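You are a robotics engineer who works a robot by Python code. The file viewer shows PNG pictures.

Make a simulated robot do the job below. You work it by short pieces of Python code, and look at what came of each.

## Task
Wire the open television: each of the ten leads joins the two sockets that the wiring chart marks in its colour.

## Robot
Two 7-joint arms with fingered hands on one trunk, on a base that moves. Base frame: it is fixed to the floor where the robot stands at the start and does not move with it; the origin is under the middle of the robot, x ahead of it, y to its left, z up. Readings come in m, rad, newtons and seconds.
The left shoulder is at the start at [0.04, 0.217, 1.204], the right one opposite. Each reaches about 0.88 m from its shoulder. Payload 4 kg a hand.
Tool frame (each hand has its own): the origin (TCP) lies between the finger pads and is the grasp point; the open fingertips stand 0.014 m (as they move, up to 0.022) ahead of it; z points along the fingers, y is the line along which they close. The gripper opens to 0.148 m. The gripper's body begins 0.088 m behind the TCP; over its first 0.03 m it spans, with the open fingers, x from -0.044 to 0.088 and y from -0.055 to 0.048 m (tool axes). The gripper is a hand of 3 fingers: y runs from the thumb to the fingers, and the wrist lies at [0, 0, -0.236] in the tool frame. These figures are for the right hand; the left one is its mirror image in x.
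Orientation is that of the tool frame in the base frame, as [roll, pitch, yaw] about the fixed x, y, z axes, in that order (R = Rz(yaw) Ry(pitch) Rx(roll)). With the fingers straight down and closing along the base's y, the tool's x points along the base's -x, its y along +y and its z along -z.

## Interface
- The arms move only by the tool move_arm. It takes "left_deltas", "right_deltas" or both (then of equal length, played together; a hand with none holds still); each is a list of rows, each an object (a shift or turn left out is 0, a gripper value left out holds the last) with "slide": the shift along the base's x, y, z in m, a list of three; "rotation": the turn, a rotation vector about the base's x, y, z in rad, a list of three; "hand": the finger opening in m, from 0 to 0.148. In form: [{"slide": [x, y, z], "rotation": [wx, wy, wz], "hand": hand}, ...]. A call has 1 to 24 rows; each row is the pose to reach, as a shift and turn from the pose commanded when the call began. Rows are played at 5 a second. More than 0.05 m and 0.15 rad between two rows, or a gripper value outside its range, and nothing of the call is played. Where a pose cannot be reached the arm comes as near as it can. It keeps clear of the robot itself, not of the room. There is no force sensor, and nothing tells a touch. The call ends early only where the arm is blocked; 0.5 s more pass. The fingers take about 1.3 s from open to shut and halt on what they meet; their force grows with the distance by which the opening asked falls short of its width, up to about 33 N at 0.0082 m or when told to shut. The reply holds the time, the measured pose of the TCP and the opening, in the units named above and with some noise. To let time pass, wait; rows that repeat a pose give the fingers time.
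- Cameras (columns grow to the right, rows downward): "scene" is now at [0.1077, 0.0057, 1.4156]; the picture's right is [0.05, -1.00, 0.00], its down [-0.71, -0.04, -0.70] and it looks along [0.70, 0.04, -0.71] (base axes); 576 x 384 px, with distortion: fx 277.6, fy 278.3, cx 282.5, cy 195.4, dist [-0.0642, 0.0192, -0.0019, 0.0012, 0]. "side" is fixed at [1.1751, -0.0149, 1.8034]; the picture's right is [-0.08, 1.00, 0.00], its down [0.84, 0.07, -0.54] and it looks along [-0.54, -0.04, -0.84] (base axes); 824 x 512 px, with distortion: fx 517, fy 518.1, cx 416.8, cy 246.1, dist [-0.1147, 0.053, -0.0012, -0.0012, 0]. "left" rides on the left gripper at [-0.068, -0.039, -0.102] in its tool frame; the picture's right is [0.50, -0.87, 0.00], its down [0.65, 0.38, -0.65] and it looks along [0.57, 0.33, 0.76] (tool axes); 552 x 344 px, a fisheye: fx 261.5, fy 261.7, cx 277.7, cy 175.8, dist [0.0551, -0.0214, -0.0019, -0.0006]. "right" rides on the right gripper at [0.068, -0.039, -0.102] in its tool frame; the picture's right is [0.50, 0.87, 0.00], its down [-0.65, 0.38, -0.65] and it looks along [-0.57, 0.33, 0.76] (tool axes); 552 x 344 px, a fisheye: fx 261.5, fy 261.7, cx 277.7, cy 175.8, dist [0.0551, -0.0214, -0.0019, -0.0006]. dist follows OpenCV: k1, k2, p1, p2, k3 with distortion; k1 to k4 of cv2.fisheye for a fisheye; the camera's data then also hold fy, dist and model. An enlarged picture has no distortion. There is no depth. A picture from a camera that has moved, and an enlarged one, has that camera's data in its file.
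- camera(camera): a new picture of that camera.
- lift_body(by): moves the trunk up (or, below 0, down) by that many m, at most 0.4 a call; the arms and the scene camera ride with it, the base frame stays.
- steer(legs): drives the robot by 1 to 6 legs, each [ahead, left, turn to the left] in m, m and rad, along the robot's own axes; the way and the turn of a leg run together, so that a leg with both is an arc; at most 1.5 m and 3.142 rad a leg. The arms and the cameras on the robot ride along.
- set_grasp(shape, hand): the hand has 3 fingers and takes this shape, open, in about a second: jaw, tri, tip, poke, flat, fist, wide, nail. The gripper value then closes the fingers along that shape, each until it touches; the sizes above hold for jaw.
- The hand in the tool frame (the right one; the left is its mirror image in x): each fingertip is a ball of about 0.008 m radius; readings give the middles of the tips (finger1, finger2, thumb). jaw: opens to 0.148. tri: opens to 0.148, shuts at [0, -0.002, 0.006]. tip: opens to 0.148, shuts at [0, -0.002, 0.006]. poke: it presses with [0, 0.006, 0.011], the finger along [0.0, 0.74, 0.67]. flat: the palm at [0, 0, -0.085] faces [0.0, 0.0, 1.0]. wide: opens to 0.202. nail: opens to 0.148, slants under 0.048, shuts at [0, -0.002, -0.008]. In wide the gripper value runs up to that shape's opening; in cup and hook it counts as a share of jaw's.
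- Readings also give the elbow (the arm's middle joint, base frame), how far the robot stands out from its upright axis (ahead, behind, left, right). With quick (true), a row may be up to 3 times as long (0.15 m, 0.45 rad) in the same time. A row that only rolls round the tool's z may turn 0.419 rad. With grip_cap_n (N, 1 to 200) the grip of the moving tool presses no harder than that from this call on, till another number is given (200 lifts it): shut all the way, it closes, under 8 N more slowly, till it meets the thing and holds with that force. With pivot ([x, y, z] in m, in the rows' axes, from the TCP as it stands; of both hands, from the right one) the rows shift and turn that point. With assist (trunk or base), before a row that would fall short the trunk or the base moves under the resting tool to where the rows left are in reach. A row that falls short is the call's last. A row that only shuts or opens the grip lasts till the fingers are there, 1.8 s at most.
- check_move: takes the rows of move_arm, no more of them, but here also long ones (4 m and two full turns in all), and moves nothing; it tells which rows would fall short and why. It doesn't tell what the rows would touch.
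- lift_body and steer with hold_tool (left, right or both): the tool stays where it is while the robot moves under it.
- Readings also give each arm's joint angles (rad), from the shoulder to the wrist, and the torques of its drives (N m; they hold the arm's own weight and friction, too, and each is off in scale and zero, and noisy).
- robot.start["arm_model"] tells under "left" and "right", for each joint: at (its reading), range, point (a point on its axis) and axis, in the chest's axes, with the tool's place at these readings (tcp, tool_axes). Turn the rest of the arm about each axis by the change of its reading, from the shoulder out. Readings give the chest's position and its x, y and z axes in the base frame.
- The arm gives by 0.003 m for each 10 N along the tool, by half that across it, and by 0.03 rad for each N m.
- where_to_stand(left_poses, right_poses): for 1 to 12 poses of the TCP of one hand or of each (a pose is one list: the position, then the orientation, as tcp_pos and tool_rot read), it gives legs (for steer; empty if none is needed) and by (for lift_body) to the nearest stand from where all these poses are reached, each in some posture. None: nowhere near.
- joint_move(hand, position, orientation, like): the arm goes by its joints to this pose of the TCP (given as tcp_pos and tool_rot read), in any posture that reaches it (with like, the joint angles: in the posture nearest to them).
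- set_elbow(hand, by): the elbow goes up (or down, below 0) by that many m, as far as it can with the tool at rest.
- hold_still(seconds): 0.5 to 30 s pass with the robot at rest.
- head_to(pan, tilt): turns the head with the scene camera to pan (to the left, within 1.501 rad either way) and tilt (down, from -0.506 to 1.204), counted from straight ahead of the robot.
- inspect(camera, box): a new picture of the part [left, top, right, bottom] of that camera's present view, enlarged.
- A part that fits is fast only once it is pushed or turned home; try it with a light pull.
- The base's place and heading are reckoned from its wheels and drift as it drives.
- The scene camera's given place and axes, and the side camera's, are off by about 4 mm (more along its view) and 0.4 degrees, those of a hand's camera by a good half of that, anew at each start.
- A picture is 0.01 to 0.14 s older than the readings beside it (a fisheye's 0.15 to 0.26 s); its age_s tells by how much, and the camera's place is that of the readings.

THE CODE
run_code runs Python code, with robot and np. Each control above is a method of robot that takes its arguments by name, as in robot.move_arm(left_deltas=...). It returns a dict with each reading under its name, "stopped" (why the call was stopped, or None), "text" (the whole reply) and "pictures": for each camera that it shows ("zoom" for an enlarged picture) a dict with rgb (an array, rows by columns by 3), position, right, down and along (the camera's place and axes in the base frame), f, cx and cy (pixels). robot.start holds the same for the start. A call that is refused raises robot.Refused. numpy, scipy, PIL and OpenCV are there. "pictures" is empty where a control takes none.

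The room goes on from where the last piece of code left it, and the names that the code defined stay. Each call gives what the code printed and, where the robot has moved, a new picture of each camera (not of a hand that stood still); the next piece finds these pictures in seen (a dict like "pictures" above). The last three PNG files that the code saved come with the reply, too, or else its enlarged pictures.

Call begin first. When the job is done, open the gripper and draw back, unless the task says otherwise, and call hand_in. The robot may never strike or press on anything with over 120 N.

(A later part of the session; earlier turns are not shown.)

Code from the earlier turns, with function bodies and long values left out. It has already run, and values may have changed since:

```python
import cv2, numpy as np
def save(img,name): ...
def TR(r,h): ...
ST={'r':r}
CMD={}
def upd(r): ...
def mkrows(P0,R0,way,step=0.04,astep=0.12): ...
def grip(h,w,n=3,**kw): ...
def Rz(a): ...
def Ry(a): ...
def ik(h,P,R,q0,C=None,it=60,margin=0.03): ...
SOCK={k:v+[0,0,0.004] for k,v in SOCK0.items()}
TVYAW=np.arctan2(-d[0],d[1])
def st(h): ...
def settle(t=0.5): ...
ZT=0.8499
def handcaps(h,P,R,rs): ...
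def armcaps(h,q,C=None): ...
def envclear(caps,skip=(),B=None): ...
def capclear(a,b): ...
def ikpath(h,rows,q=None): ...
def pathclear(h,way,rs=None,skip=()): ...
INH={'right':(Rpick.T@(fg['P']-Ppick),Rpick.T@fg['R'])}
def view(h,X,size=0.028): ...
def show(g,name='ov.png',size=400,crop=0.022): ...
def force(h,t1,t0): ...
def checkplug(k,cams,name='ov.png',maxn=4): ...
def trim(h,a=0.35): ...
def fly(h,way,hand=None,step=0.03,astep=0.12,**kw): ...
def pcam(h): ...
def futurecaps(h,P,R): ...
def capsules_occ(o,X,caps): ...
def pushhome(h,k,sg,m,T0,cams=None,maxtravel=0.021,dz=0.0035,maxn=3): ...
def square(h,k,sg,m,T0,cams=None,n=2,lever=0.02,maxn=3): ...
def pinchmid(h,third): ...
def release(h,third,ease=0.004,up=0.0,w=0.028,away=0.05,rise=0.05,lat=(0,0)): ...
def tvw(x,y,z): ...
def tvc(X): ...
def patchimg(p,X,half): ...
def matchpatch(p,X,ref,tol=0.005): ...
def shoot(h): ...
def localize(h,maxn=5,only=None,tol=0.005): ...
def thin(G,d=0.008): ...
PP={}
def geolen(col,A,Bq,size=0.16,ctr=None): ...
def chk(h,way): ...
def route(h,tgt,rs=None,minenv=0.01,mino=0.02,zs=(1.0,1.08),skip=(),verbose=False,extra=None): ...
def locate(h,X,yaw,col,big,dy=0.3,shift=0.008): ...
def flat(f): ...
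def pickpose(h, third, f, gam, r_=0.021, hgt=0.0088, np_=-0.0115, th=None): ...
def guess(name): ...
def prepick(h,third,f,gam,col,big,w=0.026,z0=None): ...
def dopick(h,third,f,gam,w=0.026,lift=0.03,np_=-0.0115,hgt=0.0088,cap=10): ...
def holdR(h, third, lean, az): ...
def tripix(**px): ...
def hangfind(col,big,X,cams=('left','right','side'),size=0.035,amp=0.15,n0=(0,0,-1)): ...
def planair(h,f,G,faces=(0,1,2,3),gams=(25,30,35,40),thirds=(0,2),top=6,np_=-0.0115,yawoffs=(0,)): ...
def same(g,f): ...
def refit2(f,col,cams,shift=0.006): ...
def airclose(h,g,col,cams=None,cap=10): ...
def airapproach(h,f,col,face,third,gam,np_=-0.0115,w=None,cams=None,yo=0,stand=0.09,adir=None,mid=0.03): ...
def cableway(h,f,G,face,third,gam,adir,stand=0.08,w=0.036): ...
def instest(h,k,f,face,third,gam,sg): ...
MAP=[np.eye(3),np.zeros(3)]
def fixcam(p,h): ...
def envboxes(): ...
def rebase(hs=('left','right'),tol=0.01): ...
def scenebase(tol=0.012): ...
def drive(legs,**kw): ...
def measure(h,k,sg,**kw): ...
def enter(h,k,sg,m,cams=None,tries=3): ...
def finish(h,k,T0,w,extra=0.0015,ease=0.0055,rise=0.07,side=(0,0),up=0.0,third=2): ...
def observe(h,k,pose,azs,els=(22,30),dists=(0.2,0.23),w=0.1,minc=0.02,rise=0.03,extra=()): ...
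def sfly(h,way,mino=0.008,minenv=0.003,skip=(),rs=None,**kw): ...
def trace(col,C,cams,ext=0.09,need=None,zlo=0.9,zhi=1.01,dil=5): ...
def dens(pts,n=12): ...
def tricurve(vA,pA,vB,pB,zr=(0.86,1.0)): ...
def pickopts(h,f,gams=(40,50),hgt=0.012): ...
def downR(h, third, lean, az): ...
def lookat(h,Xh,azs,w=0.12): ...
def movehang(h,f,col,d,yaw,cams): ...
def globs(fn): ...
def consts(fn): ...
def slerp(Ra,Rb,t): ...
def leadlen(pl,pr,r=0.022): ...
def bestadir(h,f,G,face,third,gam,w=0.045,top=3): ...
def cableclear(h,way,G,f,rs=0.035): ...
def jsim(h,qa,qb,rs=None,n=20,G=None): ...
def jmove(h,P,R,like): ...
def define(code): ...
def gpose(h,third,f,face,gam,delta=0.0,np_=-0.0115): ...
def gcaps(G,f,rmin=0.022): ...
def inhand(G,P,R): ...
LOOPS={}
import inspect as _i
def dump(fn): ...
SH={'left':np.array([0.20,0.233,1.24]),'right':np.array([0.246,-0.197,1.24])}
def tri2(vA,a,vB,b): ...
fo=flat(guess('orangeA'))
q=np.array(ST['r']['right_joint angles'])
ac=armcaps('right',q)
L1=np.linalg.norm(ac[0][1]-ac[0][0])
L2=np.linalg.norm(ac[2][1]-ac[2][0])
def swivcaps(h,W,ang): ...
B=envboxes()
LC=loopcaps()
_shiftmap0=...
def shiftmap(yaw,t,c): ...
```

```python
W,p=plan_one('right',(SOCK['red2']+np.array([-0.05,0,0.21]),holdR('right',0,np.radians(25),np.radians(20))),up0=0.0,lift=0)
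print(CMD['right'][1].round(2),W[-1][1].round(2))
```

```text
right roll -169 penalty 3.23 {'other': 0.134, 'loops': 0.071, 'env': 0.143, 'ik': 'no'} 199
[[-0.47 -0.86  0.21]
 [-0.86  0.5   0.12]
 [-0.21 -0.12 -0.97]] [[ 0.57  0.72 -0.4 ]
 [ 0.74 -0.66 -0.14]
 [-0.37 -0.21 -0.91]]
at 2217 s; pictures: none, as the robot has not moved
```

```python
Rt=Rz(-0.45)@CMD['right'][1]
W,p=plan_one('right',(np.array([0.76,0.08,1.09]),Rt),up0=0.0,lift=0)
if p<0.1 and run1('right',W,step=0.025):
    settle(1);rebase(hs=('right',),tol=0.015);rebase(hs=('right',))
print(MAP)
```

```text
right roll 25 penalty 0.00 {'other': 0.136, 'loops': 0.094, 'env': 0.155, 'mg': 0.45, 'q': array([ 1.9,  0.9, -1.7,  1.9,  2.2, -2. ,  0. ]), 'arms': 0.158, 'armenv': 0.161} 0
right tcp [0.7597, 0.0806, 1.0889] q [1.927, 0.955, -1.695, 1.941, 2.229, -1.99, 0.012] elbow [0.6595, -0.2007, 1.2913] w 0.0395 tips r [0.0281 0.0283 0.0278]
right ['orange1', (90, -40), 'pink1', (140, -68), (222, -45)] 0.018 [ 0.0738  7.8102 -0.219  -3.6636  0.1088 14.2806]
map shift [ 0.6913 -7.8903  0.    ] -14.263913923079594
right ['orange1', (90, -40), 'pink1', 'pink2', (140, -68)] 0.015 [-0.3987  0.5126 -0.6084 -2.3793 -2.5772  0.5581]
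map shift [-0.0607 -0.0727  0.    ] -0.7247077358500632
[array([[ 0.9999,  0.0138,  0.    ],
       [-0.0138,  0.9999,  0.    ],
       [ 0.    ,  0.    ,  1.    ]]), array([-0.0015,  0.0031,  0.    ])]
at 2229 s; pictures: scene, right, side, 5303_zoom.png, 5304_zoom.png, 5305_zoom.png
```

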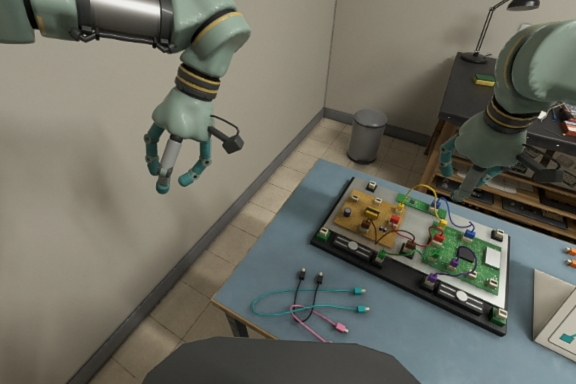

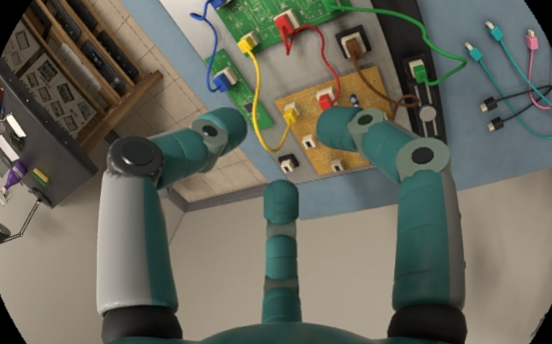

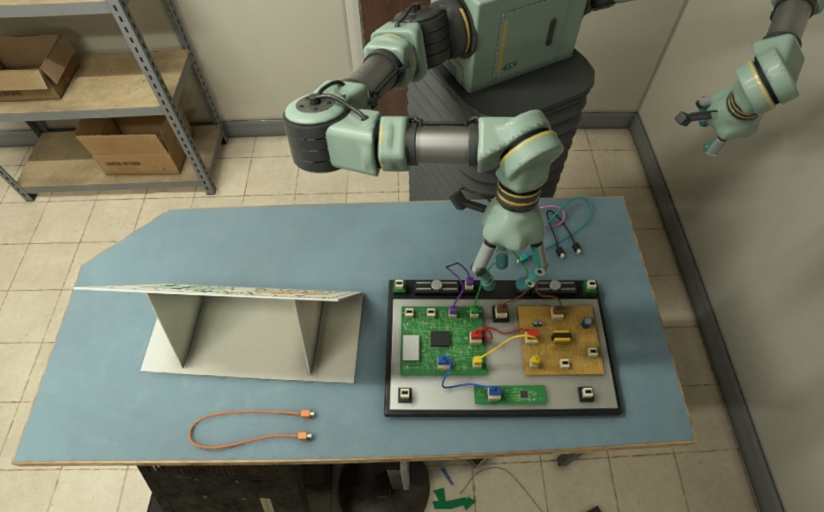

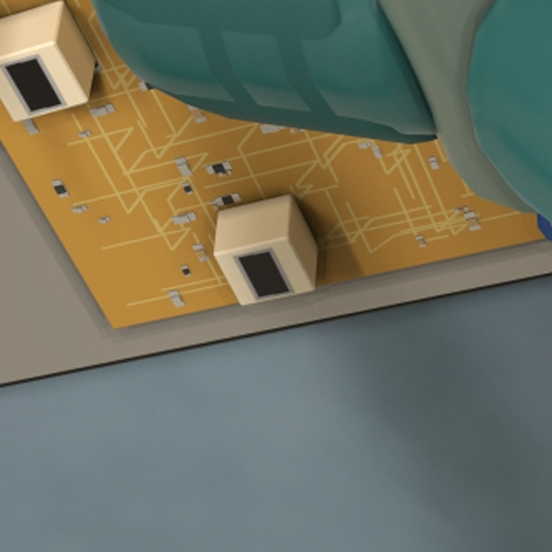

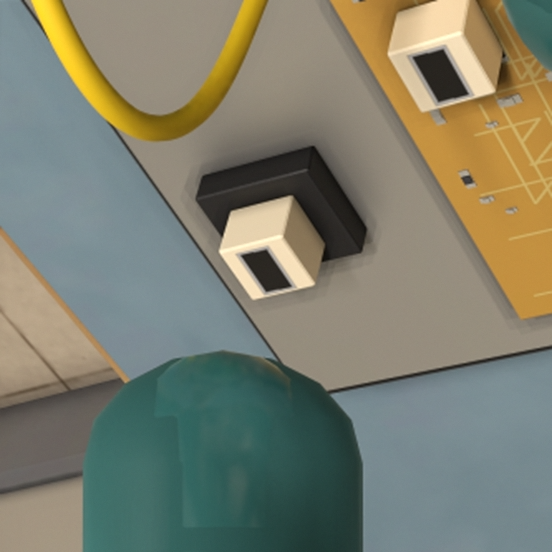

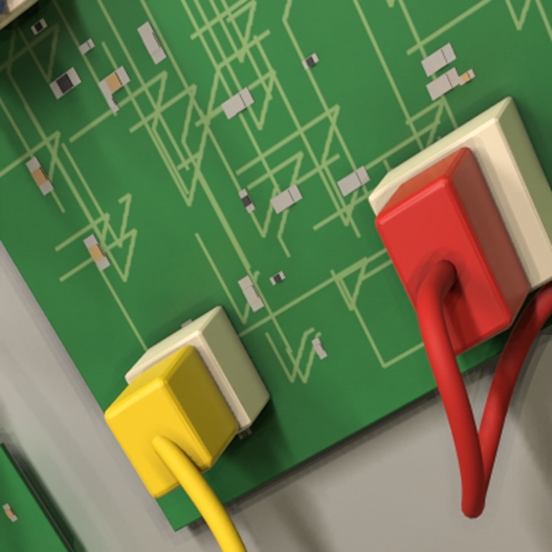

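```python
setsh();print(SH);fo=flat(guess('orangeA'));print(fo['P'])
B=envboxes();LC=loopcaps()
for gm in (34,40):
 for yw in (0,6,12,18):
  P,R=pickpose('right',0,reverse(fo,yw),np.radians(gm));W=P-0.236*R[:,2];hc=handcaps('right',P,R,[0.021]*3);print(gm,yw,W.round(3),envclear(hc,skip=('table',)),envclear(hc,skip=('table','chartbk')),'table',round(min(c[i][2]-c[2]-ZT for c in hc[9:] for i in (0,1)),3))
  for dz in (0,-0.1):
    with standat(0,0,0,dz):
        row=[]
        for an in (-30,0,30,60):
            c=swivcaps('right',W,np.radians(an));row.append(None if c is None else (int(envclear(c,B=B)[0]*1000),int(capclear(c,LC)*1000)))
        print('    dz',dz,'reach %.3f'%np.linalg.norm(W-SH['right']),row)
```

```text
{'left': array([0.0931, 0.2825, 1.2128]), 'right': array([ 0.3249, -0.0833,  1.212 ])}
[ 0.9402 -0.2404  0.8569]
34 0 [ 0.932 -0.049  1.003] (0.015, 'chartbk') (0.0279, 'plate') table 0.039
    dz 0 reach 0.643 [None, None, None, None]
    dz -0.1 reach 0.618 [(55, 56), (49, 61), (22, 63), (0, 62)]
34 6 [ 0.911 -0.051  1.003] (0.0102, 'chartbk') (0.0266, 'orange2') table 0.039
    dz 0 reach 0.623 [(52, 52), (48, 54), (27, 54), (10, 54)]
    dz -0.1 reach 0.597 [(52, 51), (48, 54), (16, 54), (-8, 54)]
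34 12 [ 0.89  -0.055  1.003] (0.0047, 'chartbk') (0.0268, 'orange2') table 0.039
    dz 0 reach 0.604 [(52, 45), (46, 45), (20, 45), (0, 45)]
    dz -0.1 reach 0.577 [(52, 45), (46, 45), (13, 45), (-16, 45)]
34 18 [ 0.871 -0.061  1.003] (-0.0008, 'chartbk') (0.029, 'orange2') table 0.039
    dz 0 reach 0.585 [(48, 42), (41, 42), (13, 42), (-8, 42)]
    dz -0.1 reach 0.557 [(48, 42), (41, 42), (8, 42), (-20, 42)]
40 0 [ 0.933 -0.064  1.022] (0.0148, 'chartbk') (0.0411, 'plate') table 0.049
    dz 0 reach 0.637 [(48, 80), (36, 83), (23, 83), (12, 83)]
    dz -0.1 reach 0.614 [(58, 78), (36, 83), (10, 84), (-9, 83)]
40 6 [ 0.913 -0.066  1.022] (0.01, 'chartbk') (0.0411, 'orange2') table 0.049
    dz 0 reach 0.618 [(53, 76), (35, 76), (14, 76), (-2, 76)]
    dz -0.1 reach 0.595 [(58, 74), (35, 76), (7, 76), (-19, 76)]
40 12 [ 0.894 -0.07   1.022] (0.0045, 'chartbk') (0.0412, 'orange2') table 0.049
    dz 0 reach 0.600 [(51, 70), (32, 70), (8, 70), (-11, 70)]
    dz -0.1 reach 0.577 [(54, 70), (32, 70), (2, 70), (-22, 70)]
40 18 [ 0.876 -0.076  1.022] (-0.0014, 'chartbk') (0.0432, 'orange2') table 0.049
    dz 0 reach 0.583 [(45, 67), (28, 67), (3, 67), (-16, 67)]
    dz -0.1 reach 0.558 [(47, 67), (28, 67), (0, 67), (-26, 67)]
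at 2229 s; pictures: none, as the robot has not moved
```

```python
define('''
def swivof(h,q):
    c=armcaps(h,q);S,E,W=c[0][0],c[1][0],c[2][1];u=(W-S)/np.linalg.norm(W-S);up=np.array([0,0,1.])-u*u[2];up/=np.linalg.norm(up);out=np.cross(u,up)*(1 if h=='right' else -1)
    return np.degrees(np.arctan2((E-S)@out,(E-S)@up))
''')
h='right';print('now',swivof(h,np.array(ST['r'][h+'_joint angles'])))
Pk,Rk=pickpose('right',0,reverse(fo,5),np.radians(37))
for q0 in ([1.9,1.0,-2.2,0.6,1.8,-1.8,-2.6],[1.5,0.9,-1.8,0.7,1.6,-2,-2.7],[2.1,0.9,-2.5,0.6,2.0,-1.6,-2.7]):
    q,ok=ik(h,Pk,Rk,np.array(q0));print(ok,q.round(2),round(swivof(h,q)),envclear(armcaps(h,q)))
Pm=Pk+np.array([-0.05,0.15,0.16])
for lg in (False,True):
    way=[(CMD[h][0]+(Pm-CMD[h][0])*t,rotpath(CMD[h][1],Rk,t,lg)) for t in (0.25,0.5,0.75,1)]
    q=armok(h,way);print(np.degrees(rollof(CMD[h][1],Rk,lg)),None if q is None else (q.round(2),swivof(h,q)))
    if q is not None:
        qs,ok=ikpath(h,mkrows(Pm,Rk,[(Pk+np.array([-0.005,0.03,0.04]),Rk),(Pk,Rk)],step=0.03,astep=0.3),q=q.copy());print(ok,[(round(swivof(h,x)),int(envclear(armcaps(h,x))[0]*1000)) for x in qs],qs[-1].round(2))
```

```text
now 88.46266788876156
True [ 1.43  0.74 -2.28  0.72  1.79 -1.69 -2.53] 47 (0.0118, 'chart')
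True [ 1.3   0.79 -1.85  0.72  1.54 -1.87 -2.51] 67 (0.0025, 'chart')
True [ 1.48  0.7  -2.49  0.72  1.92 -1.6  -2.55] 36 (0.0181, 'chart')
-99.84562804423778 None
260.15437195576226 None
at 2229 s; pictures: none, as the robot has not moved
```

```python
q0=np.array(ST['r'][h+'_joint angles'])
way=[(CMD[h][0]+(Pm-CMD[h][0])*t,rotpath(CMD[h][1],Rk,t,False)) for t in (0.25,0.5,0.75,1)]
qs,ok=ikpath(h,mkrows(*CMD[h],way,step=0.05,astep=0.25),q=q0.copy());print(ok);[print(x.round(2),round(swivof(h,x))) for x in qs]
print(chk(h,way)[:400])
```

```text
True
[ 1.91  0.93 -1.72  1.84  2.28 -2.11 -0.21] 87
[ 1.89  0.91 -1.75  1.78  2.31 -2.23 -0.39] 86
[ 1.86  0.88 -1.78  1.69  2.35 -2.35 -0.59] 84
[ 1.83  0.86 -1.8   1.62  2.37 -2.47 -0.78] 83
[ 1.79  0.83 -1.82  1.51  2.41 -2.59 -0.97] 81
[ 1.75  0.81 -1.83  1.43  2.41 -2.71 -1.16] 80
[ 1.69  0.77 -1.83  1.3   2.44 -2.83 -1.35] 79
[ 1.65  0.74 -1.88  1.18  2.35 -2.83 -1.64] 76
every row is in reach
at 2229 s; pictures: scene, side
```

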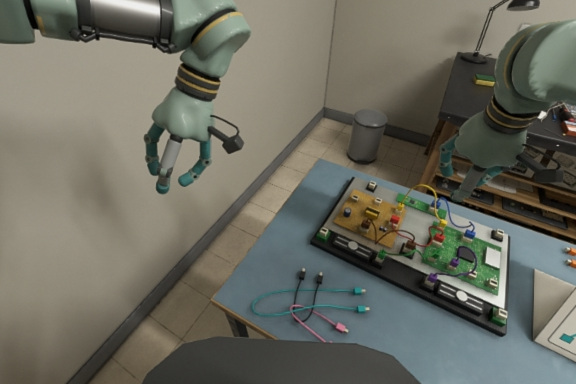

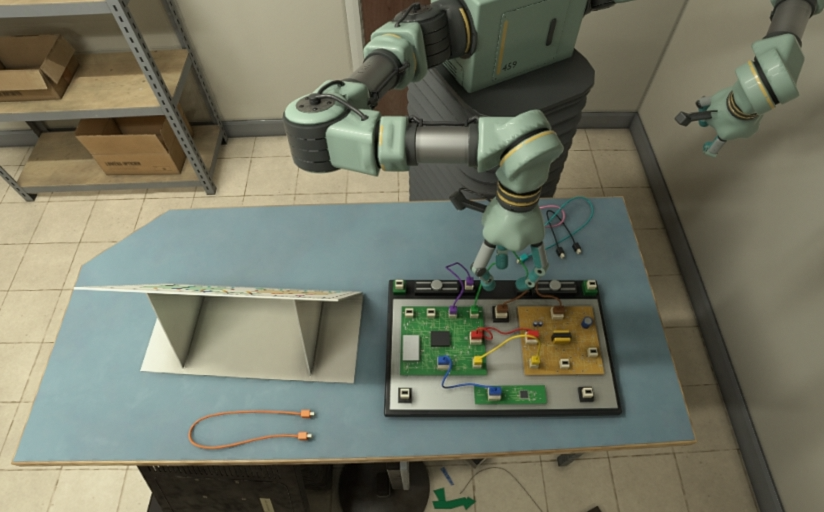

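```python
upd(robot.set_elbow(hand='right',by=0.2));st(h);print(swivof(h,np.array(ST['r'][h+'_joint angles'])))
Pm=Pk+np.array([-0.02,0.12,0.15])
W,p=plan_one(h,(Pm,Rk),up0=0,lift=0,rs=0.021,long=False)
if p<0.3 and run1(h,W,step=0.02):
    upd(robot.set_elbow(hand='right',by=0.1));st(h);q=np.array(ST['r'][h+'_joint angles']);print(swivof(h,q),envclear(armcaps(h,q)))
```

```text
right tcp [0.759, 0.0802, 1.09] q [2.489, 0.712, -2.559, 1.937, 2.206, -1.257, -0.38] elbow [0.6101, -0.1678, 1.4243] w 0.0395 tips r [0.0281 0.0283 0.0278]
52.78532971771479
right roll -99 penalty 0.01 {'other': 0.146, 'loops': 0.029, 'env': 0.079, 'mg': 0.12, 'q': array([ 1.8,  0.6, -2.4,  1. ,  2.1, -2.2, -2.2]), 'arms': 0.169, 'armenv': 0.135} 66
right tcp [0.9203, -0.1251, 1.0197] q [1.669, 0.742, -1.976, 1.051, 2.073, -2.489, -2.025] elbow [0.6851, -0.1198, 1.2326] w 0.0395 tips r [0.0281 0.0283 0.0278]
right tcp [0.9207, -0.1249, 1.0203] q [1.852, 0.635, -2.466, 1.052, 2.175, -2.103, -2.211] elbow [0.6863, -0.0922, 1.2757] w 0.0395 tips r [0.0281 0.0283 0.0278]
47.114561254935836 (0.1209, 'chart')
at 2255 s; pictures: scene, right, side
```

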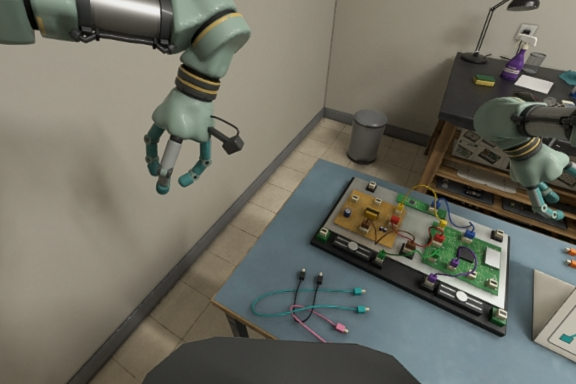

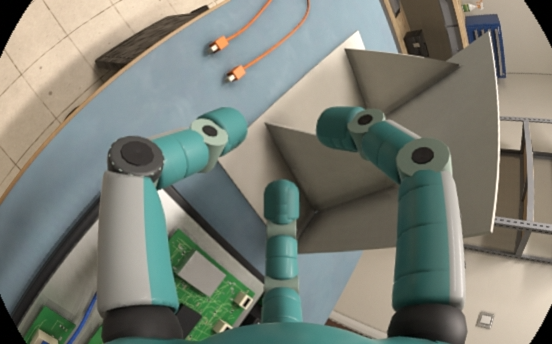

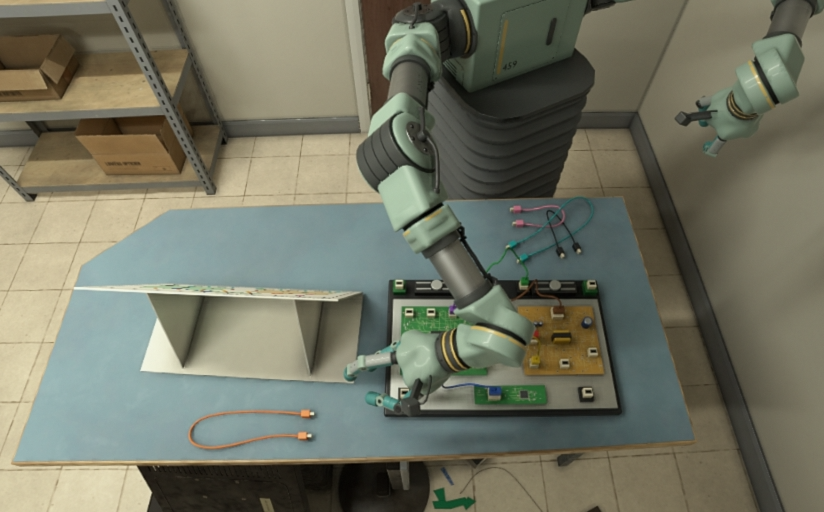

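```python
grip(h,0.026,n=2,grip_cap_n=10)
def loc(h,f,col,big=False,dy=0.1,shift=0.005):
    return locate(h,f['P']-f['R'][:,2]*f['D'][2]/2,np.arctan2(f['R'][1,2],f['R'][0,2]),col,big,dy=dy,shift=shift)
g=loc(h,fo,'orange',shift=0.008);show(g,size=330);fo=flat(g)
Pk,Rk=pickpose('right',0,reverse(fo,5),np.radians(36),np_=-0.0105)
def stepdown(P):
    way=[(P,Rk)];c=pathclear(h,way,skip=('table',));print(c['env'],c['arm'])
    if c['ik'] and c['arm'][0]>0.008 and c['env'][0]>0.004 and chk(h,way).startswith('every'):
        fly(h,way,step=0.012);upd(robot.set_elbow(hand='right',by=0.05));q=np.array(ST['r'][h+'_joint angles']);print(q.round(2),round(swivof(h,q)),envclear(armcaps(h,q)));return True
    return False
ok=stepdown(Pk+np.array([-0.008,0.07,0.085])) and stepdown(Pk+np.array([-0.004,0.04,0.045]))
```

```text
P [ 0.9408 -0.2427  0.8566] n [-0.0754  0.9971 -0.0095] w [-0.0033  0.0092  1.    ] inl 79/92 rms 0.038
(0.0515, 'chartbk') (0.0649, 'chart')
[ 1.76  0.7  -2.51  1.02  2.   -1.88 -2.34] 44 (0.065, 'chart')
(0.0294, 'chartbk') (0.0411, 'chart')
[ 1.66  0.7  -2.55  0.94  1.94 -1.73 -2.42] 39 (0.0407, 'chart')
at 2264 s; pictures: scene, right, side, ov.png
```

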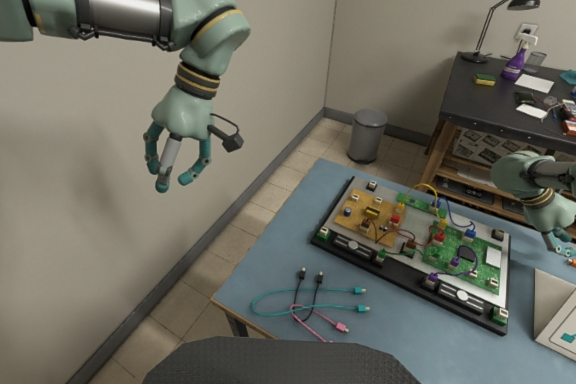

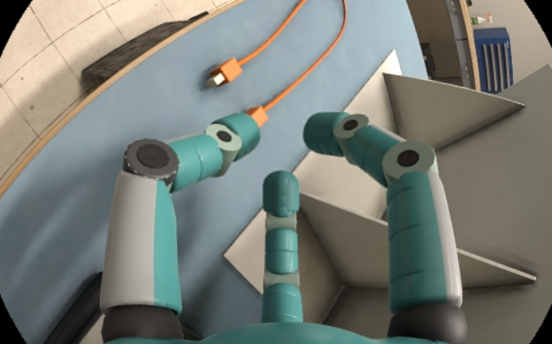

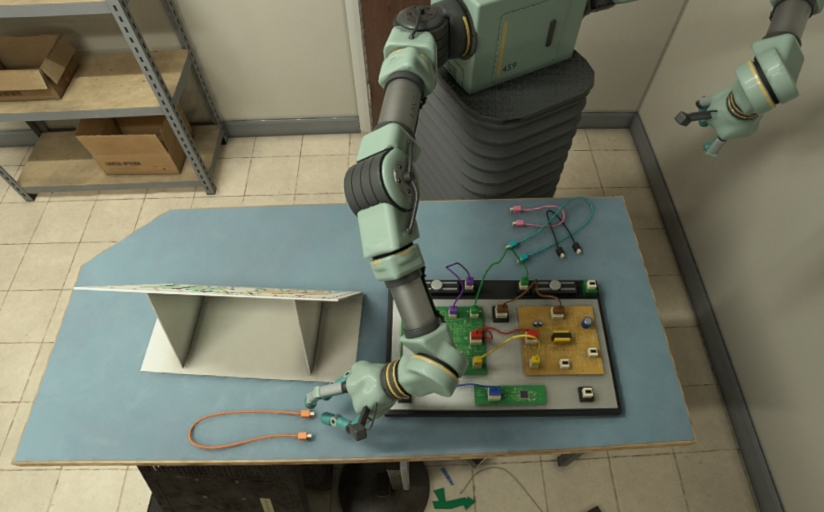

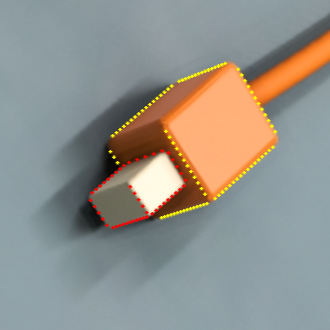

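```python
for gm in (36,40,45):
    P_,R_=pickpose('right',0,reverse(fo,5),np.radians(gm),np_=-0.0105);hc=handcaps(h,P_,R_,[0.021]*3);print(gm,[round((min(c[0][2],c[1][2])-c[2]-ZT)*1000,1) for c in hc])
ok=stepdown(Pk-Rk[:,2]*0.022+np.array([0,0,0.012]));settle(0.5);trim(h,0.5)
g=loc(h,fo,'orange');show(g,size=330);print((g['P']-fo['P'])*1000)
save(view('side',np.array([0.83,-0.13,1.08]),0.12)['rgb'],'a.png')
```

```text
36 [np.float64(25.6), np.float64(49.5), np.float64(76.4), np.float64(0.1), np.float64(0.5), np.float64(11.9), np.float64(0.1), np.float64(0.5), np.float64(11.9), np.float64(42.3), np.float64(68.8), np.float64(99.3), np.float64(98.0), np.float64(96.8)]
40 [np.float64(24.2), np.float64(48.2), np.float64(76.2), np.float64(0.1), np.float64(1.7), np.float64(15.2), np.float64(0.1), np.float64(1.7), np.float64(15.2), np.float64(48.9), np.float64(76.9), np.float64(112.2), np.float64(102.2), np.float64(104.9)]
45 [np.float64(22.4), np.float64(46.1), np.float64(75.5), np.float64(0.1), np.float64(3.2), np.float64(19.1), np.float64(0.1), np.float64(3.2), np.float64(19.1), np.float64(56.5), np.float64(86.3), np.float64(127.1), np.float64(106.5), np.float64(114.3)]
(0.0155, 'chartbk') (0.0267, 'chart')
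[ 1.61  0.74 -2.53  0.91  1.89 -1.67 -2.45] 38 (0.023, 'chart')
P [ 0.9409 -0.2419  0.857 ] n [-0.0734  0.9973 -0.0009] w [0.0008 0.001  1.    ] inl 34/36 rms 0.030
[0.0748 0.7853 0.3677]
at 2267 s; pictures: scene, right, side, ov.png, a.png
```

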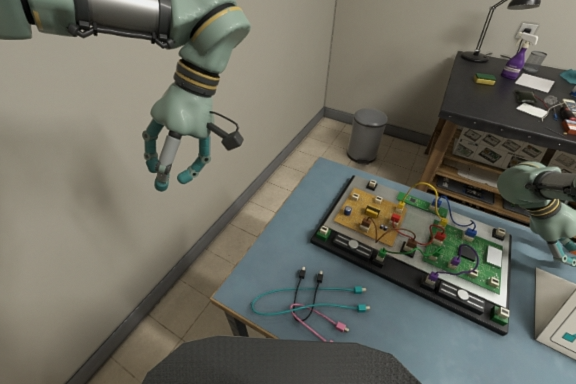

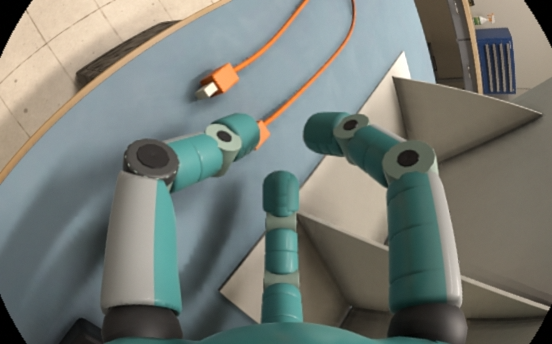

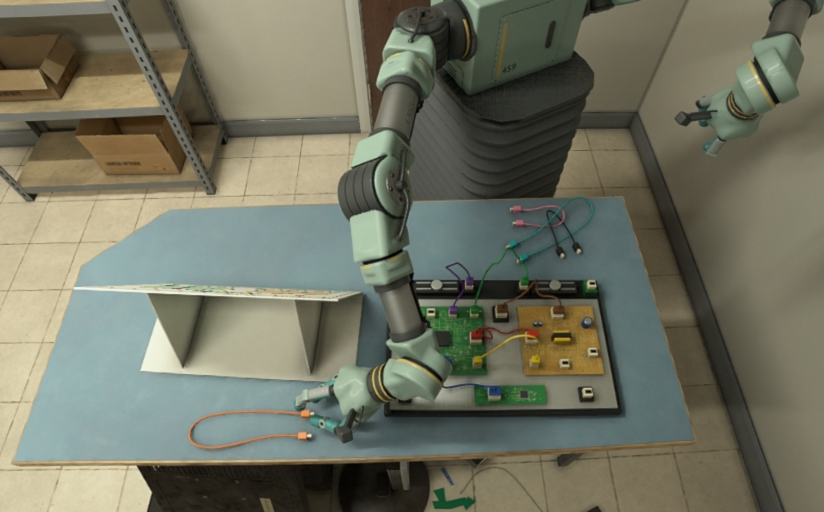

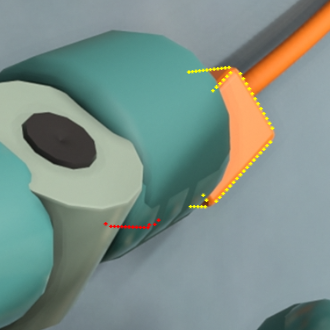

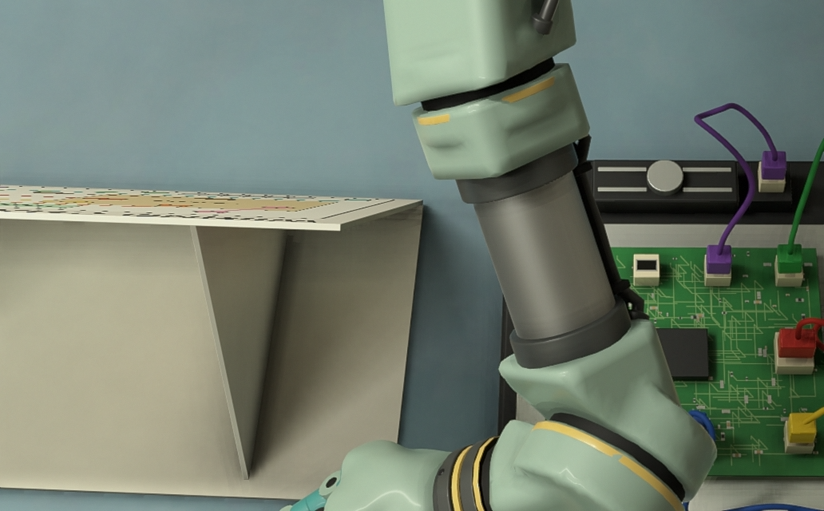

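```python
fo=flat(g);fr=reverse(fo,3)
dopick(h,0,fr,np.radians(39),np_=-0.0108,hgt=0.009);GAP[h]=0;THIRD[h]=0
P_,R_=INH[h];INH[h]=(P_-R_[:,2]*fo['D'][2],R_@np.diag([-1.,1,-1]))
grip(h,0.0,n=1,grip_cap_n=8);q=np.array(ST['r'][h+'_joint angles']);print(swivof(h,q),envclear(armcaps(h,q)))
P,R=TR(ST['r'],h);save(view('right',P,0.035)['rgb'],'a.png');save(view('side',P,0.05)['rgb'],'b.png')
```

```text
at grasp [0.907  0.3094 0.6133]
tips in plug [[0.1, 15.9, -6.9], [-11.3, 5.5, -9.5], [11.4, 5.1, -10.5]]
right tcp [0.9409, -0.2477, 0.8991] q [1.496, 0.845, -2.124, 0.853, 1.733, -1.85, -2.482] elbow [0.6796, -0.1616, 1.1672] w 0.0132 tips r [0.0042 0.0125 0.0137]
57.9228049092009 (-0.0053, 'chart')
at 2278 s; pictures: scene, right, side, a.png, b.png
```

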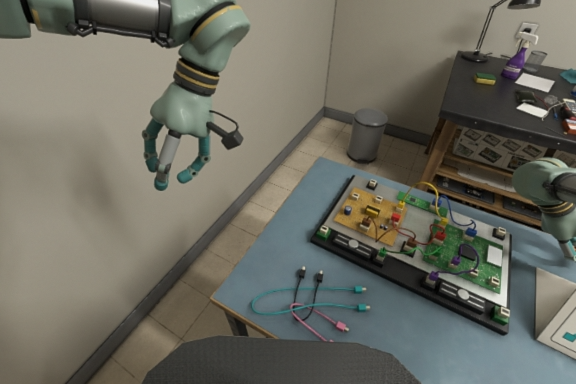

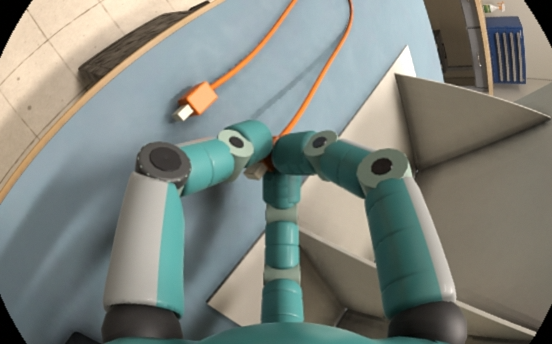

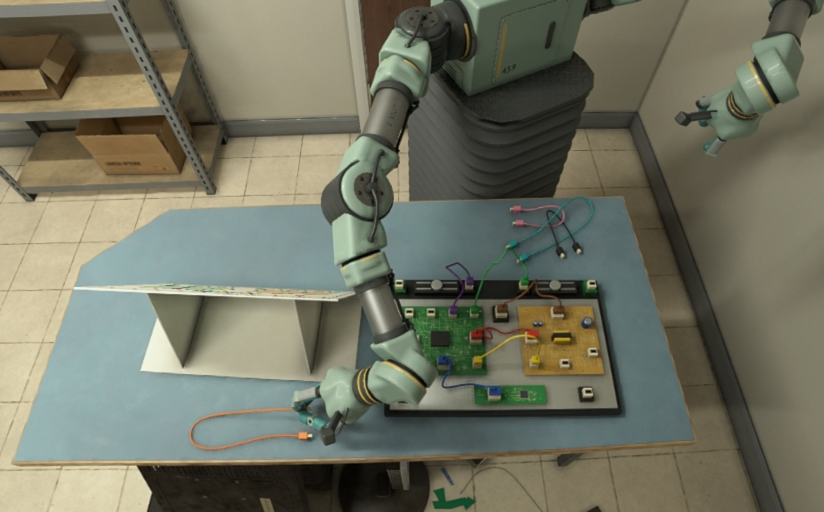

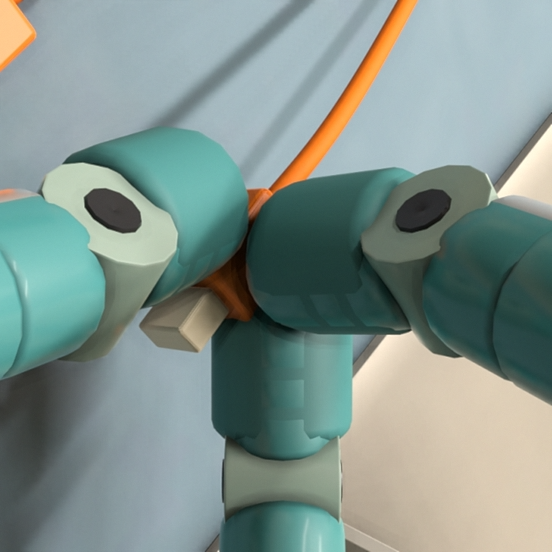

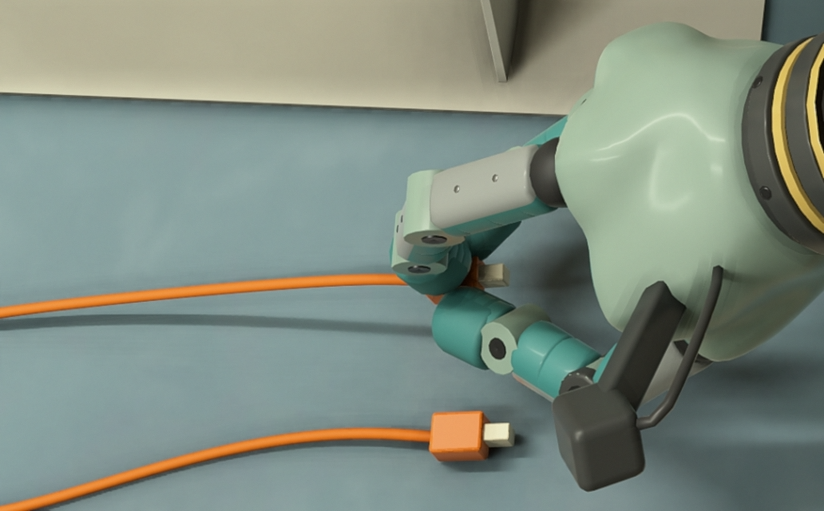

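```python
upd(robot.set_elbow(hand='right',by=0.06))
P0,R0=CMD[h]
for d_ in ((-0.004,0.04,0.03),(-0.008,0.10,0.12)):
    fly(h,[(P0+np.array(d_),R0)],step=0.01);upd(robot.set_elbow(hand='right',by=0.06));q=np.array(ST['r'][h+'_joint angles']);print(q.round(2),round(swivof(h,q)),envclear(armcaps(h,q)))
P1=CMD[h][0]
way=[(np.array([0.935,-0.15,1.10]),Rz(np.radians(30))@R0),(np.array([0.935,-0.16,1.20]),Rz(np.radians(60))@R0),(np.array([0.93,-0.16,1.30]),Rz(np.radians(85))@R0)]
print(armok(h,way),pathclear(h,way))
```

```text
[ 1.71  0.72 -2.53  0.94  2.   -1.77 -2.44] 41 (0.0378, 'chart')
[ 1.89  0.66 -2.51  1.    2.16 -2.03 -2.33] 46 (0.1074, 'chart')
None {'ik': False, 'env': (0.0271, 'chart'), 'other': 0.4148, 'arm': (0.1135, 'chart'), 'q': array([ 1.54,  1.18, -1.12,  1.74,  1.63, -2.48, -2.97])}
at 2287 s; pictures: scene, right, side
```

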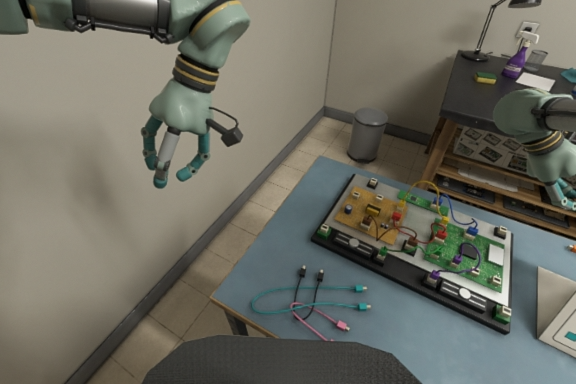

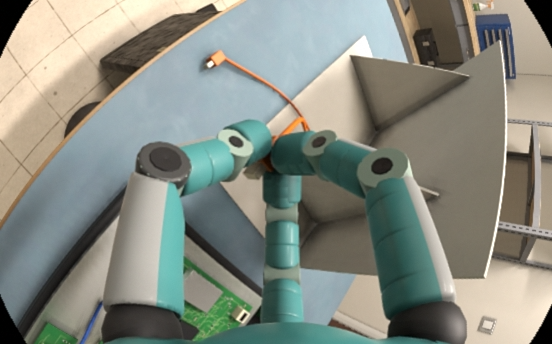

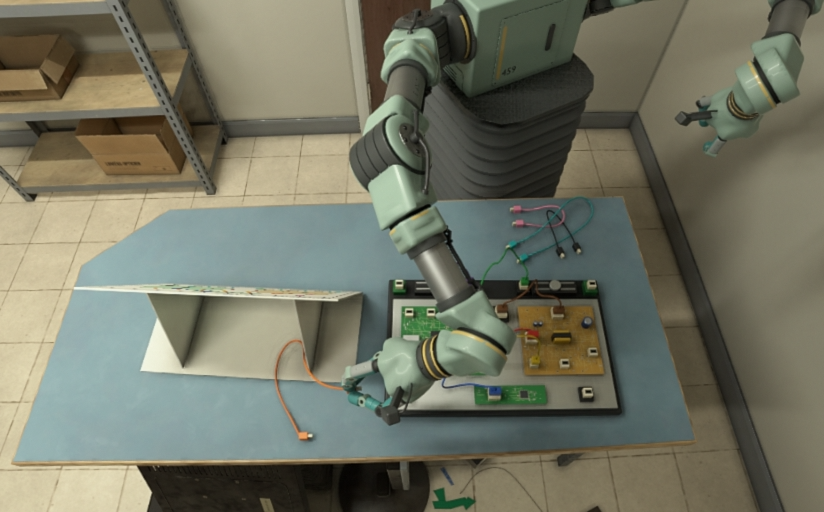

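```python
P1,R1=CMD[h]
Rt=holdR('right',0,np.radians(55),np.radians(175));Pt=np.array([0.95,-0.13,1.34])
print((Rt@INH[h][1])[:,2])
for lg in (False,True):
    way=[(P1+(Pt-P1)*t+np.array([0.02,0.02,0])*np.sin(np.pi*t),rotpath(R1,Rt,t,lg)) for t in (0.2,0.4,0.6,0.8,1)]
    q=armok(h,way);print(np.degrees(rollof(R1,Rt,lg)),q)
    if q is not None: print(pathclear(h,way));best=way
```

```text
[-0.2794  0.0295  0.9597]
128.21019141823103 None
-231.789808581769 None
at 2287 s; pictures: none, as the robot has not moved
```

```python
q0=np.array(ST['r'][h+'_joint angles'])
for az,ln,rho in ((175,55,0),(195,55,0),(205,65,0)):
  Rt=holdR('right',0,np.radians(ln),np.radians(az))@Rz(np.radians(rho))
  for lg in (False,True):
    way=[(P1+(Pt-P1)*t,rotpath(R1,Rt,t,lg)) for t in (0.2,0.4,0.6,0.8,1)]
    qs,ok=ikpath(h,mkrows(P1,R1,way,step=0.08,astep=0.45),q=q0.copy());print(az,ln,int(np.degrees(rollof(R1,Rt,lg))),ok,[x[[2,4,5,6]].round(1).tolist() for x in qs[::2]+[qs[-1]]])
```

```text
175 55 128 True [[-2.5, 2.1, -2.0, -2.1], [-2.5, 2.0, -1.9, -1.7], [-2.5, 1.9, -1.8, -1.4], [-2.5, 1.8, -1.7, -1.1], [-2.4, 1.8, -1.6, -0.8], [-2.4, 1.7, -1.6, -0.7]]
175 55 -231 False [[-2.4, 2.1, -2.1, -2.7], [-1.6, 2.1, -2.8, -3.0], [-1.6, 2.1, -2.8, -3.0]]
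195 55 110 True [[-2.5, 2.1, -2.0, -2.2], [-2.5, 2.0, -1.8, -1.9], [-2.5, 1.9, -1.7, -1.6], [-2.4, 1.8, -1.6, -1.4], [-2.3, 1.8, -1.5, -1.3], [-2.3, 1.9, -1.4, -1.2]]
195 55 -249 False [[-2.5, 2.1, -2.0, -2.6], [-1.5, 1.9, -2.6, -3.0], [-1.5, 2.1, -2.8, -3.0]]
205 65 107 True [[-2.5, 2.1, -1.9, -2.2], [-2.5, 1.9, -1.8, -1.9], [-2.4, 1.7, -1.7, -1.7], [-2.3, 1.7, -1.5, -1.6], [-2.2, 1.8, -1.3, -1.5], [-2.2, 1.8, -1.2, -1.5]]
205 65 -252 False [[-2.5, 2.1, -2.0, -2.6], [-1.4, 1.9, -2.7, -3.0], [-1.4, 2.0, -2.8, -3.0]]
at 2287 s; pictures: none, as the robot has not moved
```

```python
Rt=holdR('right',0,np.radians(55),np.radians(182));Pt=np.array([0.95,-0.12,1.33])
way=[(P1+(Pt-P1)*t+np.array([0.015,0.04,0])*np.sin(np.pi*t),rotpath(R1,Rt,t,False)) for t in (0.2,0.4,0.6,0.8,1)]
c=pathclear(h,way);print(c)
if c['ik'] and c['env'][0]>0.03 and c['arm'][0]>0.05:
    run1(h,way[:3],step=0.012)
    save(robot.camera(camera='side')['pictures']['side']['rgb'],'a.png')
    run1(h,way[3:],step=0.01)
```

```text
{'ik': True, 'env': (0.0768, 'chart'), 'other': 0.3963, 'arm': (0.1184, 'chart'), 'q': array([ 2.76,  1.11, -2.37,  1.53,  1.74, -1.46, -0.85])}
right tcp [0.9577, -0.0924, 1.2037] q [2.213, 0.988, -2.014, 1.489, 1.766, -2.004, -1.199] elbow [0.637, -0.2266, 1.3256] w 0.0146 tips r [0.0031 0.0121 0.0141]
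right tcp [0.9497, -0.1198, 1.3301] q [2.403, 1.206, -1.801, 1.548, 1.691, -1.74, -0.805] elbow [0.5919, -0.3045, 1.3147] w 0.0147 tips r [0.0031 0.0121 0.0141]
at 2320 s; pictures: scene, right, side, a.png
```

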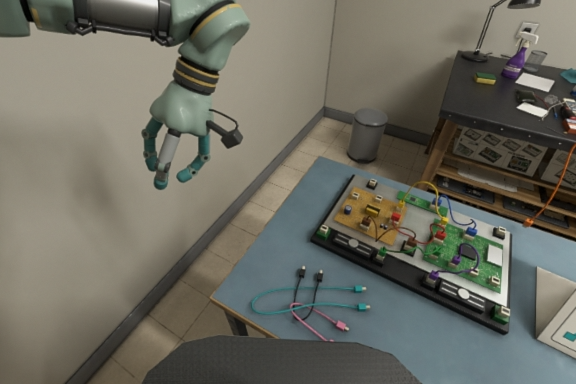

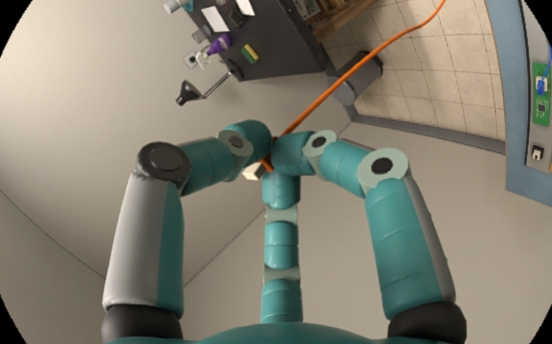

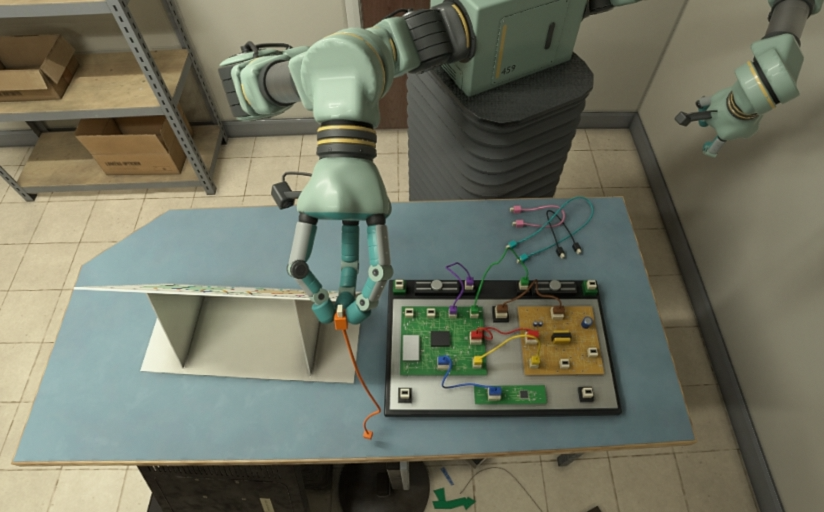

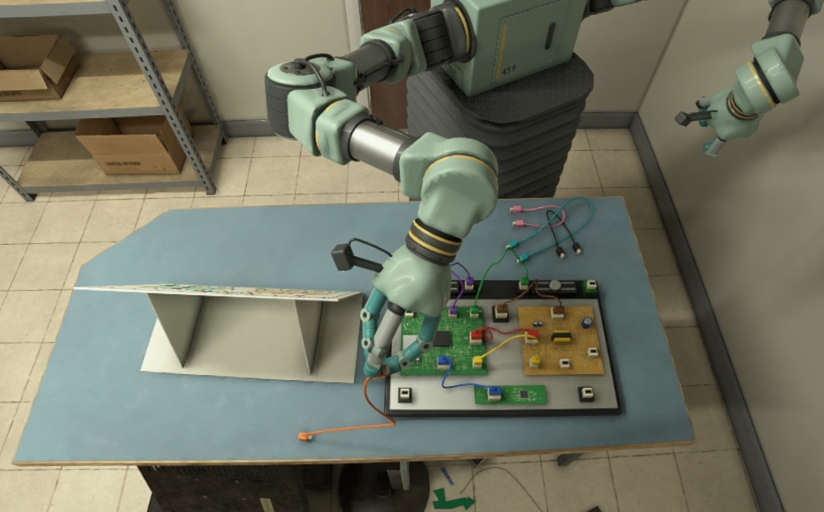

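```python
P1,R1=CMD[h];x,y,hd=ST['r']['robot x, y, heading']
Pt=np.r_[x,y,0]+Rz(hd)@np.array([0.54,-0.02,1.50]);print(Pt)
for az in (-150,-120,-100):
  for ln in (55,68):
    Rt=holdR('right',0,np.radians(ln),np.radians(az)+hd)
    way=[(np.array([0.93,-0.09,1.50]),slerp(R1,Rt,0.25)),((np.array([0.93,-0.09,1.50])+Pt)/2,slerp(R1,Rt,0.6)),(Pt,Rt)]
    qs,ok=ikpath(h,mkrows(P1,R1,way,step=0.06,astep=0.3),q=np.array(ST['r'][h+'_joint angles']));print(az,ln,ok,min(round(margin(h,q),2) for q in qs),qs[-1].round(1),min(abs(q[5]) for q in qs).round(2))
```

```text
[0.6418 0.3527 1.5   ]
-150 55 True 0.41 [ 2.4  0.3 -1.5  1.3  2.2 -1.6 -1.1] 1.57
-150 68 True 0.42 [ 2.4  0.5 -1.5  1.5  1.9 -1.3 -0.9] 1.32
-120 55 True 0.27 [ 2.3  0.4 -1.3  1.   2.6 -1.6 -1.7] 1.63
-120 68 True 0.44 [ 2.2  0.5 -1.3  1.3  2.4 -1.3 -1.7] 1.27
-100 55 True 0.03 [ 2.2  0.2 -1.   0.5  2.8 -2.1 -2. ] 1.73
-100 68 True 0.05 [ 2.1  0.4 -1.2  0.9  2.8 -1.6 -2.1] 1.51
at 2320 s; pictures: none, as the robot has not moved
```

```python
Rt=holdR('right',0,np.radians(65),np.radians(-135)+hd)
way=[(np.array([0.93,-0.09,1.50]),slerp(R1,Rt,0.25)),((np.array([0.93,-0.09,1.50])+Pt)/2,slerp(R1,Rt,0.6)),(Pt,Rt)]
c=pathclear(h,way);print(c)
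if c['ik'] and c['other']>0.05 and run1(h,way,step=0.014):
    settle(1.0)
    r=drive([[0,0,-0.48]]);setsh();settle(1.5);st('left');st('right')
```

```text
{'ik': True, 'env': (0.2243, 'chart'), 'other': 0.1429, 'arm': (0.2342, 'chart'), 'q': array([ 2.3 ,  0.49, -1.36,  1.4 ,  2.17, -1.29, -1.36])}
right tcp [0.6421, 0.353, 1.5004] q [2.327, 0.504, -1.382, 1.414, 2.189, -1.276, -1.367] elbow [0.6081, -0.0823, 1.4359] w 0.0145 tips r [0.0031 0.0118 0.0141]
None [] [0.1735, 0.0771, 0.089] [0.1786, 0.0809, 1.1998]
left tcp [0.596, 0.3287, 1.1203] q [2.196, 0.365, -2.147, 1.616, -1.791, 2.253, -2.899] elbow [0.4755, 0.4287, 1.3932] w 0.0377 tips r [0.0254 0.0265 0.0257]
right tcp [0.7159, 0.109, 1.5013] q [2.327, 0.504, -1.382, 1.414, 2.189, -1.276, -1.367] elbow [0.4845, -0.2614, 1.4326] w 0.0145 tips r [0.0031 0.0118 0.0141]
at 2379 s; pictures: scene, right, left, side
```

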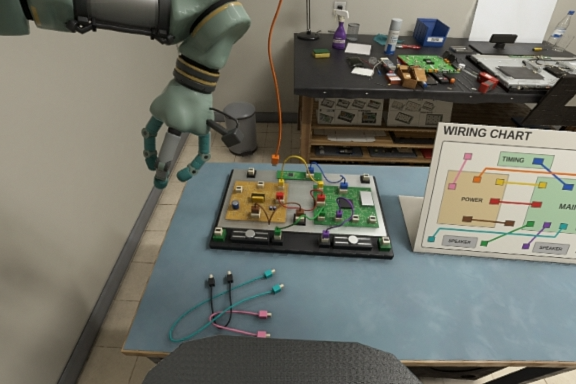

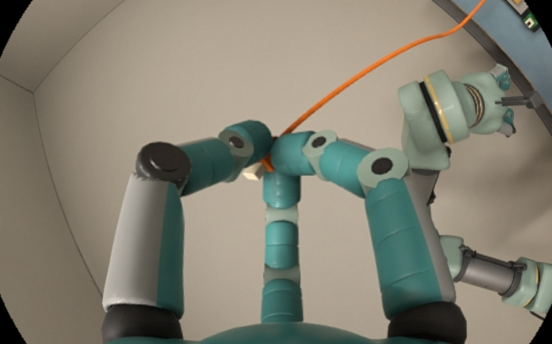

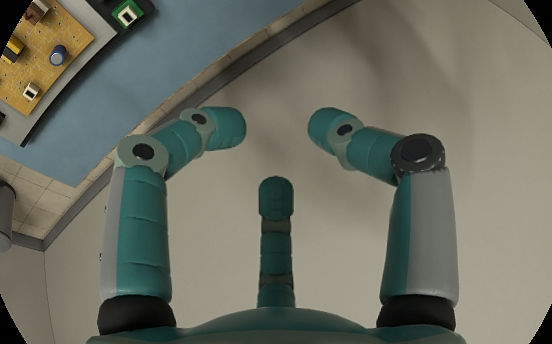

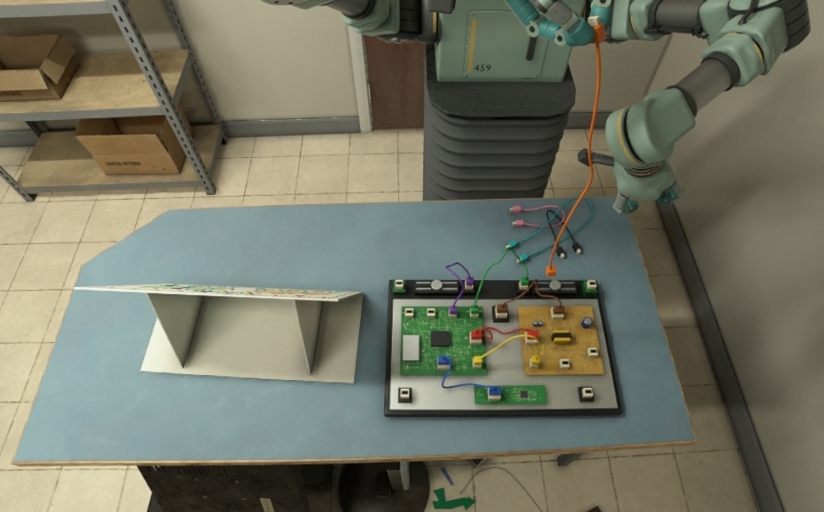

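```python
Xh=np.array(tripix(side=(551,271),scene=(275,160)))
ex=[(Xh,CMD['right'][0],0.04)]
W,p=plan_one('left',(np.array([0.71,0.30,1.07]),holdR('left',0,np.radians(25),np.radians(110))),up0=0,lift=0,extra=ex)
if p<0.2 and run1('left',W,step=0.025,astep=0.1):
    settle(1);rebase(hs=('left',),tol=0.015);rebase(hs=('left',));print(MAP)
```

```text
tri [0.7281 0.1677 1.0581] [1.6 1.6]
left roll -158 penalty 0.00 {'other': 0.151, 'loops': 0.023, 'env': 0.151, 'mg': 0.59, 'q': array([ 1.6,  0.8, -1.4,  1.6, -1.8,  1.7,  0.1]), 'arms': 0.156, 'armenv': 0.051} 0
left tcp [0.7102, 0.301, 1.0691] q [1.648, 0.773, -1.412, 1.609, -1.819, 1.66, 0.08] elbow [0.4539, 0.5548, 1.229] w 0.0377 tips r [0.0251 0.0265 0.0257]
left ['teal2', (60, 150), (146, 115), (58, 56), (140, 52)] 0.04 [ 1.1499 -4.979  -0.1422 -1.474   2.0834 -9.5531]
map shift [0.0071 5.5257 0.    ] 9.671238433279173
left ['teal2', (60, 150), (140, 75), (58, 56), (140, 52)] 0.067 [ 0.2424  0.2865 -0.1911 -1.6294  1.5272  0.5674]
map shift [-0.0131 -0.0042  0.    ] -0.4578314120595562
[array([[ 1.    ,  0.0046,  0.    ],
       [-0.0046,  1.    ,  0.    ],
       [ 0.    ,  0.    ,  1.    ]]), array([0.0005, 0.0018, 0.    ])]
at 2411 s; pictures: scene, left, side, 5529_zoom.png, 5530_zoom.png, 5531_zoom.png
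```

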